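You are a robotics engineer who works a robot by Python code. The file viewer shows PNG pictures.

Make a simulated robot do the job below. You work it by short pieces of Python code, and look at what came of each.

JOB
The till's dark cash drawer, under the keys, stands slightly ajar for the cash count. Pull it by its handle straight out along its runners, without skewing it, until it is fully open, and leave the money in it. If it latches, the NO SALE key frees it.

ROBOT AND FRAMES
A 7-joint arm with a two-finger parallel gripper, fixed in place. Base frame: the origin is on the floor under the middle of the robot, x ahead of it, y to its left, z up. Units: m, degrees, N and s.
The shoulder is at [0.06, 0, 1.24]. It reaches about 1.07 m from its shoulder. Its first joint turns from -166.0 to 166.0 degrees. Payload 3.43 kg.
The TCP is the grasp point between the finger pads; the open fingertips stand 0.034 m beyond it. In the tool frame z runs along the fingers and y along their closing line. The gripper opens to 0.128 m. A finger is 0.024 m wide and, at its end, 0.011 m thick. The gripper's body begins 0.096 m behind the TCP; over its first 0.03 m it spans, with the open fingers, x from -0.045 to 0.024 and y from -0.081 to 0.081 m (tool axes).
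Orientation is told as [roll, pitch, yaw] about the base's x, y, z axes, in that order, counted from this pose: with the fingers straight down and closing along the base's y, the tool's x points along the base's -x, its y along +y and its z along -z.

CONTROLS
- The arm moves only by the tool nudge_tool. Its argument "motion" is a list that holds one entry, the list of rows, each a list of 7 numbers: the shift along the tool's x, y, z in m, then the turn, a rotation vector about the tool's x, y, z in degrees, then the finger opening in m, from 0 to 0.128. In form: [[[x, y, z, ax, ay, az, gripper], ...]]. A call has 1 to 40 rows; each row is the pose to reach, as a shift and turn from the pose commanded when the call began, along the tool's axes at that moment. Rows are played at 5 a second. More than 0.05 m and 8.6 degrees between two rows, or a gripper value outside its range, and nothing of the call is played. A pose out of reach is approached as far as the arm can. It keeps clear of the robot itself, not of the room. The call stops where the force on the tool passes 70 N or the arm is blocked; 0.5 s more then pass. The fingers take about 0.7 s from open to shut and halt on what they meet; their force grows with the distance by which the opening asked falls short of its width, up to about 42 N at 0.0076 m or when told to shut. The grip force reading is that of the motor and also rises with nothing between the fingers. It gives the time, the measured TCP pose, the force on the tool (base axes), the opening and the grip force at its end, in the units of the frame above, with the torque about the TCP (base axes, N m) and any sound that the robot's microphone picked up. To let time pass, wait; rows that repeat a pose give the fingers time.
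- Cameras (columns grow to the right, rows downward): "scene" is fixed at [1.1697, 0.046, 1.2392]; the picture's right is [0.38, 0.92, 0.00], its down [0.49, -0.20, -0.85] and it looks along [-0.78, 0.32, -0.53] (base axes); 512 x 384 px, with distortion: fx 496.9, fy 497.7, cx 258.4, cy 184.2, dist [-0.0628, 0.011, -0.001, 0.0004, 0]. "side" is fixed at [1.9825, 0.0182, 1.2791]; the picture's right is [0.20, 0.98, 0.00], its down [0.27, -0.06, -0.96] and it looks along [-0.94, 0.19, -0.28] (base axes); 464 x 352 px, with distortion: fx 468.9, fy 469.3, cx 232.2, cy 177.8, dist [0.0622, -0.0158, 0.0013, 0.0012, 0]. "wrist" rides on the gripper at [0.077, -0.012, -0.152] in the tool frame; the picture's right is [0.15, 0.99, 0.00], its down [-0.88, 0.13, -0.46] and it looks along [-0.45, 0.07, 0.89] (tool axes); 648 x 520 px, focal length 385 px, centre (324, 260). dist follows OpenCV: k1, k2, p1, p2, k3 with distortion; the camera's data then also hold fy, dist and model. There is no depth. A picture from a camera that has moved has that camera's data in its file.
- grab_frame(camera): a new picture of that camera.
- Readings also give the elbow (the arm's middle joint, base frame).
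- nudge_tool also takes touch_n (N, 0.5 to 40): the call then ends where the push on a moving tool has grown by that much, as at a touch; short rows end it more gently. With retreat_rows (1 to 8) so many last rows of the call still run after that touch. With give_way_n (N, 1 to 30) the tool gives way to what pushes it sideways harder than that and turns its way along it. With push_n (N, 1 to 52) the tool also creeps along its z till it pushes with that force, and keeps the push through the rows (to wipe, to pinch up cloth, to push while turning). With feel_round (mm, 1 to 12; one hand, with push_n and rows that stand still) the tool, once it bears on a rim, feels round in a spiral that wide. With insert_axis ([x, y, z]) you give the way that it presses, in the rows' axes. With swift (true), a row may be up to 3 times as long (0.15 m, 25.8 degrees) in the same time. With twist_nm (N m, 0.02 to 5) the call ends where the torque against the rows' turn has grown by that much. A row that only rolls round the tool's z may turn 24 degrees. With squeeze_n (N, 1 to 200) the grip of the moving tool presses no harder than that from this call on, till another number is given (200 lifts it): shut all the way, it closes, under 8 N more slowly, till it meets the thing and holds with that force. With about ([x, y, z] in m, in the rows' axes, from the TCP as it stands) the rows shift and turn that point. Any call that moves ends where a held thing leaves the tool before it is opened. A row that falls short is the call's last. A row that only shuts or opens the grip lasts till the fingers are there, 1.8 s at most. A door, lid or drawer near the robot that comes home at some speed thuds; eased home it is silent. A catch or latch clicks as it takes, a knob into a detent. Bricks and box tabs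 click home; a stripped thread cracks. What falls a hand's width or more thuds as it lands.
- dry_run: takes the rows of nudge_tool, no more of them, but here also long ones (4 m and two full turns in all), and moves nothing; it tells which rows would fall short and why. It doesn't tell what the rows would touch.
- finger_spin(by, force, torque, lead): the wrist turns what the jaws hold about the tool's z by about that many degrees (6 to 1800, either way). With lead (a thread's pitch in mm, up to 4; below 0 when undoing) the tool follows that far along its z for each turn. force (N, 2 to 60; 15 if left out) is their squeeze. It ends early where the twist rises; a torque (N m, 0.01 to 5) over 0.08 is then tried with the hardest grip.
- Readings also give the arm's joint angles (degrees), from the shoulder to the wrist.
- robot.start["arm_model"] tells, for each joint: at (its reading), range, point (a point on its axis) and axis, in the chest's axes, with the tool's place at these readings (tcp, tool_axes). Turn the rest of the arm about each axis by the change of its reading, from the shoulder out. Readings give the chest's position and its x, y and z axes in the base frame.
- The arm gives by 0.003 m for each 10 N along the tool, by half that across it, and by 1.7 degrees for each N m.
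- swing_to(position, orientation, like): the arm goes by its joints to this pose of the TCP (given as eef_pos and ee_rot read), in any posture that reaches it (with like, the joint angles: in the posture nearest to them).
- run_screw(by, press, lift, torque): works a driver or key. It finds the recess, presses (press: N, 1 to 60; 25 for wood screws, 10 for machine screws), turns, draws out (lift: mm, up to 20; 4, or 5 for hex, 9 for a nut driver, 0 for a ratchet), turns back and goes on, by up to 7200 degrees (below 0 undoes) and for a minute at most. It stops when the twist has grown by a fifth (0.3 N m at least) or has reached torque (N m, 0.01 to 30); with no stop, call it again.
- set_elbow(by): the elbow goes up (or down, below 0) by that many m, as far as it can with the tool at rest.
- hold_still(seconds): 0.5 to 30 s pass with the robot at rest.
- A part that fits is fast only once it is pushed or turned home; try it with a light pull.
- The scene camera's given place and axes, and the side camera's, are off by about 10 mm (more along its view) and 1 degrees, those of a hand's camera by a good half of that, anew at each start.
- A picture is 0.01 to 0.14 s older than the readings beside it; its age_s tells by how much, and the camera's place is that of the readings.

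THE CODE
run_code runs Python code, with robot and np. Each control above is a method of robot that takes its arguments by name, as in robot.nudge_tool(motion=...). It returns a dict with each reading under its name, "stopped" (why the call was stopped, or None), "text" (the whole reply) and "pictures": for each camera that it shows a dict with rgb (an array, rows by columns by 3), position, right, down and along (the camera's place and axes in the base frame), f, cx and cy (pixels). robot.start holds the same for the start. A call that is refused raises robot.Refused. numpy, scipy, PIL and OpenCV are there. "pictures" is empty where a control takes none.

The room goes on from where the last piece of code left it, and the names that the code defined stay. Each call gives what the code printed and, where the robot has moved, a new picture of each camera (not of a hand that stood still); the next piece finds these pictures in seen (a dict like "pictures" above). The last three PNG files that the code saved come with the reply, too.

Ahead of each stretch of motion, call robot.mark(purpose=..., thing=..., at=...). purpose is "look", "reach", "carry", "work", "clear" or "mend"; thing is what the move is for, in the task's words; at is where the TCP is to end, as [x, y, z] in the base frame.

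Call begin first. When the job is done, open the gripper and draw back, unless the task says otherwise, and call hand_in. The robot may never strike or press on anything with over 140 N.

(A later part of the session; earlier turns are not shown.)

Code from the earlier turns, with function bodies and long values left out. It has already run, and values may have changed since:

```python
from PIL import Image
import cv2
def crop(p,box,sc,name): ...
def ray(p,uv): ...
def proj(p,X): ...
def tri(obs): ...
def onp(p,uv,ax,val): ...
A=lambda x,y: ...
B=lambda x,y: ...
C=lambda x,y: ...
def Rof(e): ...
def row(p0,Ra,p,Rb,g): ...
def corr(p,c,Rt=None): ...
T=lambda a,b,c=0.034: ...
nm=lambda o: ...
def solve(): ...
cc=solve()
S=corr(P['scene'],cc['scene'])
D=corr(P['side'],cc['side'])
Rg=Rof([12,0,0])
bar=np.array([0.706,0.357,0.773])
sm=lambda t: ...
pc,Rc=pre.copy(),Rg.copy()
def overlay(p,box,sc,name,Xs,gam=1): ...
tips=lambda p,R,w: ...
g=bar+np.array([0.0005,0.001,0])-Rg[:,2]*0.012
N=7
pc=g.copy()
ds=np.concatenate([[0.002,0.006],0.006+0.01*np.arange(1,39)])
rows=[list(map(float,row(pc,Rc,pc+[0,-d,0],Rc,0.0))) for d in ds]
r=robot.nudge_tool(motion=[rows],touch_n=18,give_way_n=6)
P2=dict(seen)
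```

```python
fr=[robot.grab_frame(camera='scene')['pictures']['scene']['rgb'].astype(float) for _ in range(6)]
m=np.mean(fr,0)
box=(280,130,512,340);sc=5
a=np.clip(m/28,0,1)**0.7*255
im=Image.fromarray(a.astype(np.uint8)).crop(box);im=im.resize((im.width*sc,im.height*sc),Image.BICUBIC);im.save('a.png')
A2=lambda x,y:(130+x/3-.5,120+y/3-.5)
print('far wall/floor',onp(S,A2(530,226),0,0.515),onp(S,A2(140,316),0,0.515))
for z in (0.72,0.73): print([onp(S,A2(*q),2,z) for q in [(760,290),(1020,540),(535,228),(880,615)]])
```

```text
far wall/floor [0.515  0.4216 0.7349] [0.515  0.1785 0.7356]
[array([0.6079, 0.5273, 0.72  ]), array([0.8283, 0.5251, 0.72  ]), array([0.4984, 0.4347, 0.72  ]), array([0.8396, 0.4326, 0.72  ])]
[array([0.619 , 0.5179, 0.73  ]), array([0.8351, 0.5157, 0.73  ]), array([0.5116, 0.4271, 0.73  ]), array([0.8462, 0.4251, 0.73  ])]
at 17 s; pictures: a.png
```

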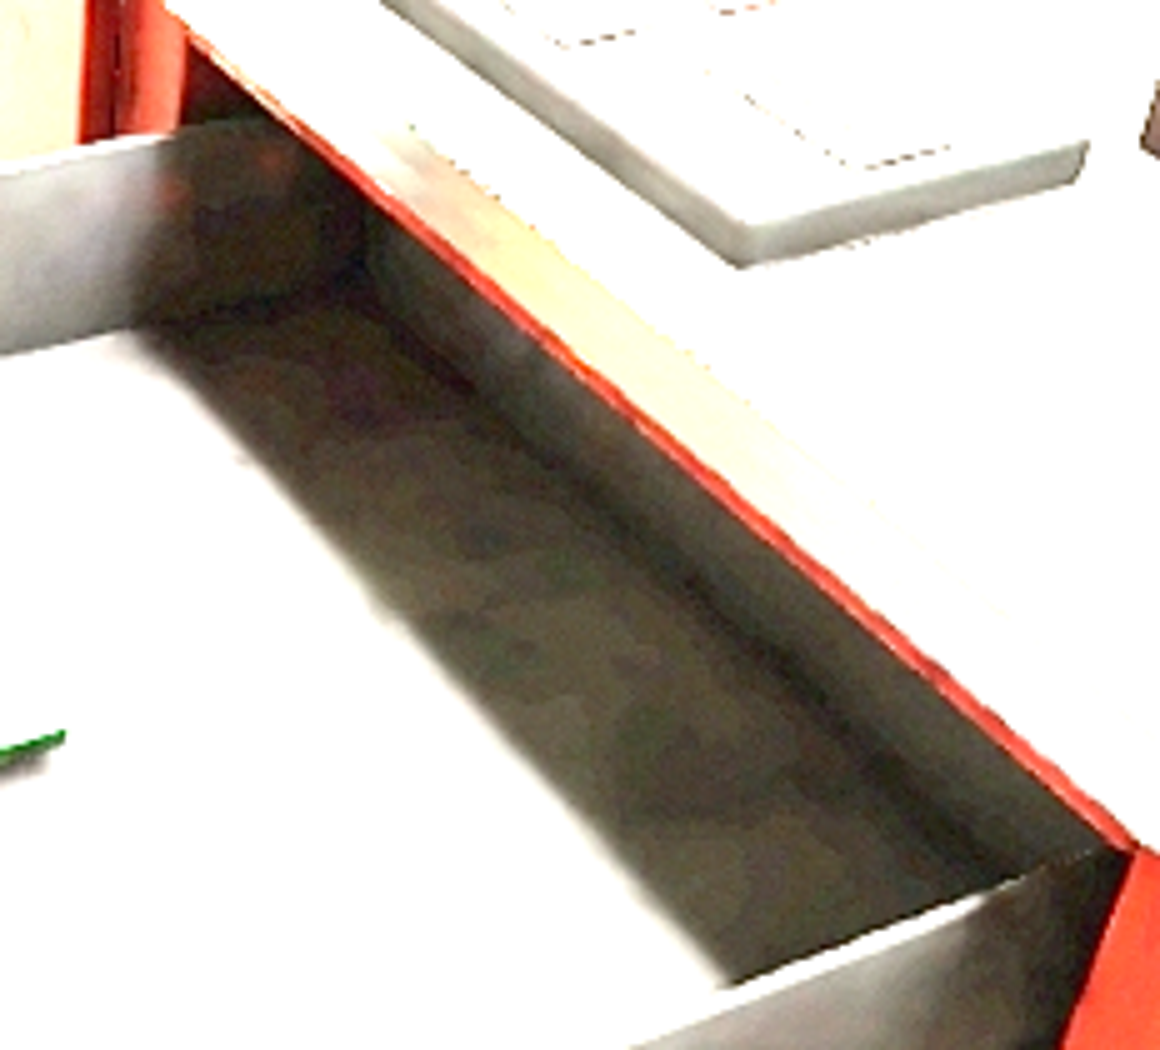

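```python
pm=np.array(r['eef_pos']);Rm=Rof([12.4,-0.2,0.5])
robot.mark(purpose='work',thing="the cash drawer, checked against its end stop",at=pm.round(4).tolist())
rows=[list(map(float,row(pm,Rm,pm+[0,-d,0],Rm,0.0))) for d in 0.002*np.arange(1,13)]
r=robot.nudge_tool(motion=[rows],touch_n=26,give_way_n=8);print(r['text'])
```

```text
clock: 18.7
eef_pos: [0.7071, 0.0916, 0.7863]
ee_rot: [13.4, -0.5, 0.7]
force: [0.4, 1.5, 0.3]
ft_torque: [0.06, -0.11, -0.08]
gripper_width: 0.0097
grasp_force: 42.3
joint angles: [36.8, 70.1, -93.9, 80.6, 80.3, -73.5, 42.9]
elbow: [0.4085, -0.2129, 1.0892]
joints allow a turn about the tool's z of: [130.0, -210.0]
chest position: [0.0595, 0.0001, 1.2393]
chest axes: [[1.0, 0.0, 0.0], [0.0, 1.0, 0.0], [0.0, 0.0, 1.0]]
stopped in row 7: the force on the tool changed by as much as was asked; the commanded pose now lies on the row's line, as far along as the tool got
at 19 s; pictures: scene, wrist, side
```

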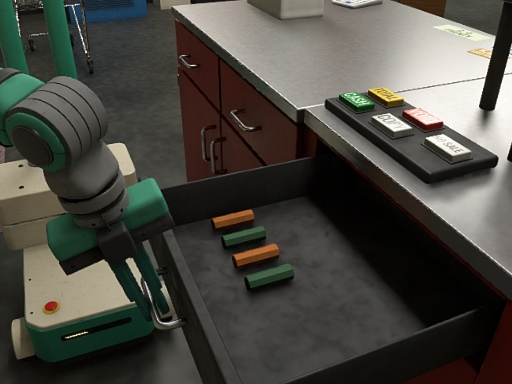

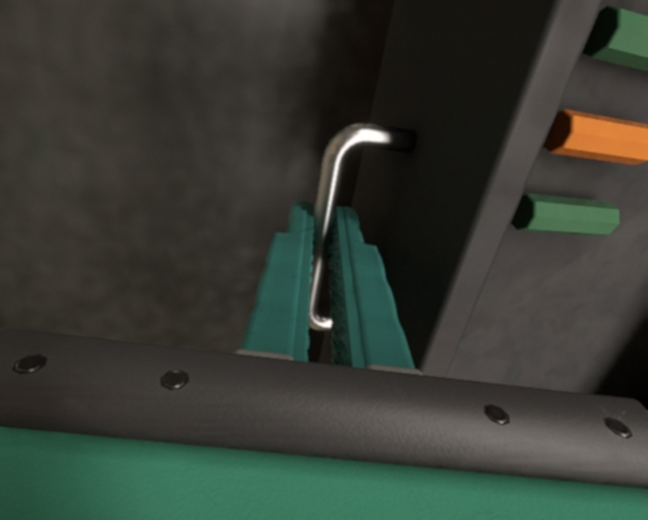

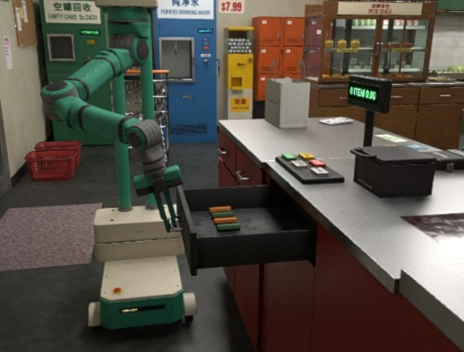

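```python
pm=np.array(r['eef_pos']);Rm=Rof(r['ee_rot'])
P3=dict(seen)
robot.mark(purpose='clear',thing="the cash drawer's handle",at=(pm-Rm[:,2]*0.20).round(4).tolist())
rows=[[0,0,0,0,0,0,0.026]]
for d,w in [(0.004,.026),(0.015,.026),(0.035,.026),(0.062,.026),(0.092,.026),(0.122,.026),(0.15,.055),(0.175,.09),(0.193,.12),(0.20,.128)]:
    rows.append([0,0,-d,0,0,0,w])
r=robot.nudge_tool(motion=[rows]);print(r['text'])
```

```text
clock: 21.5
eef_pos: [0.7034, 0.0452, 0.9813]
ee_rot: [13.3, -0.3, 0.5]
force: [0.9, 0.4, -0.4]
ft_torque: [0.0, -0.03, -0.01]
gripper_width: 0.1277
grasp_force: 0.1
joint angles: [42.2, 83.2, -84.3, 88.6, 92.2, -85.9, 45.3]
elbow: [0.4077, -0.2616, 1.1944]
joints allow a turn about the tool's z of: [130.0, -210.0]
chest position: [0.0596, 0.0001, 1.2393]
chest axes: [[1.0, 0.0, 0.0], [0.0, 1.0, 0.0], [0.0, 0.0, 1.0]]
at 22 s; pictures: scene, wrist, side
```

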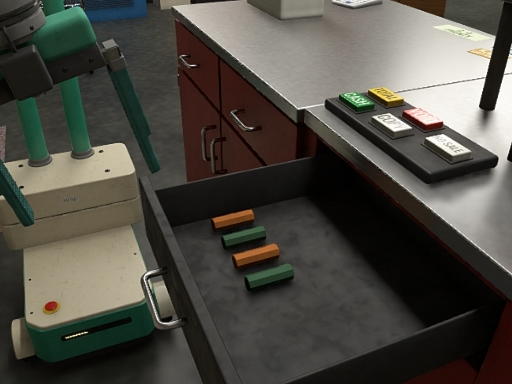

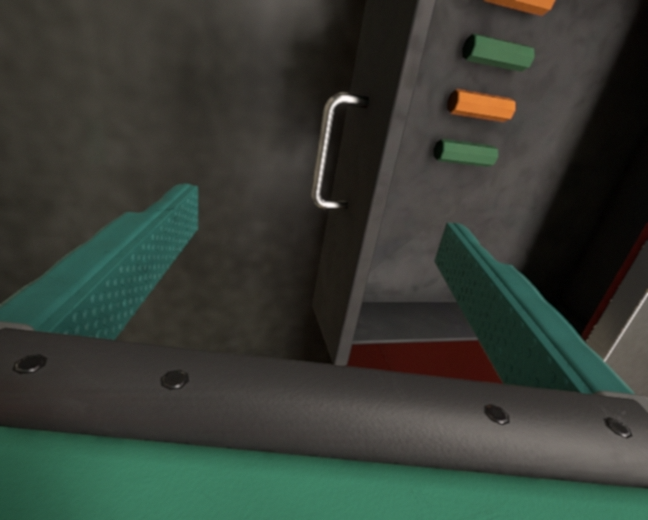

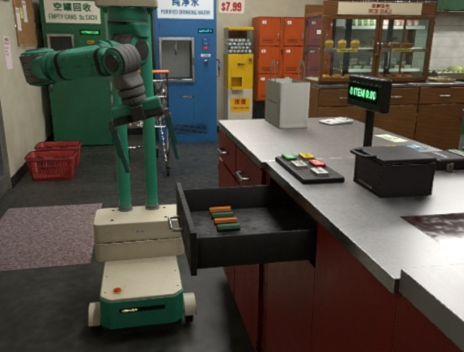

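```python
now=robot.grab_frame(camera='scene')['pictures']['scene']['rgb']
gr=lambda a:a[200:300,200:310].astype(np.float32).mean(2)
win=cv2.createHanningWindow((110,100),cv2.CV_32F)
for ref in (P2,P3):
    M=np.eye(2,3,dtype=np.float32)
    print(cv2.findTransformECC(gr(ref['scene']['rgb']),gr(now),M,cv2.MOTION_TRANSLATION)[1][:,2])
```

```text
[0.02202053 0.00038947]
[-0.0169182  0.0138563]
at 22 s; pictures: none, as the robot has not moved
```

Request:
hand_in()

```text
Handed in.
```

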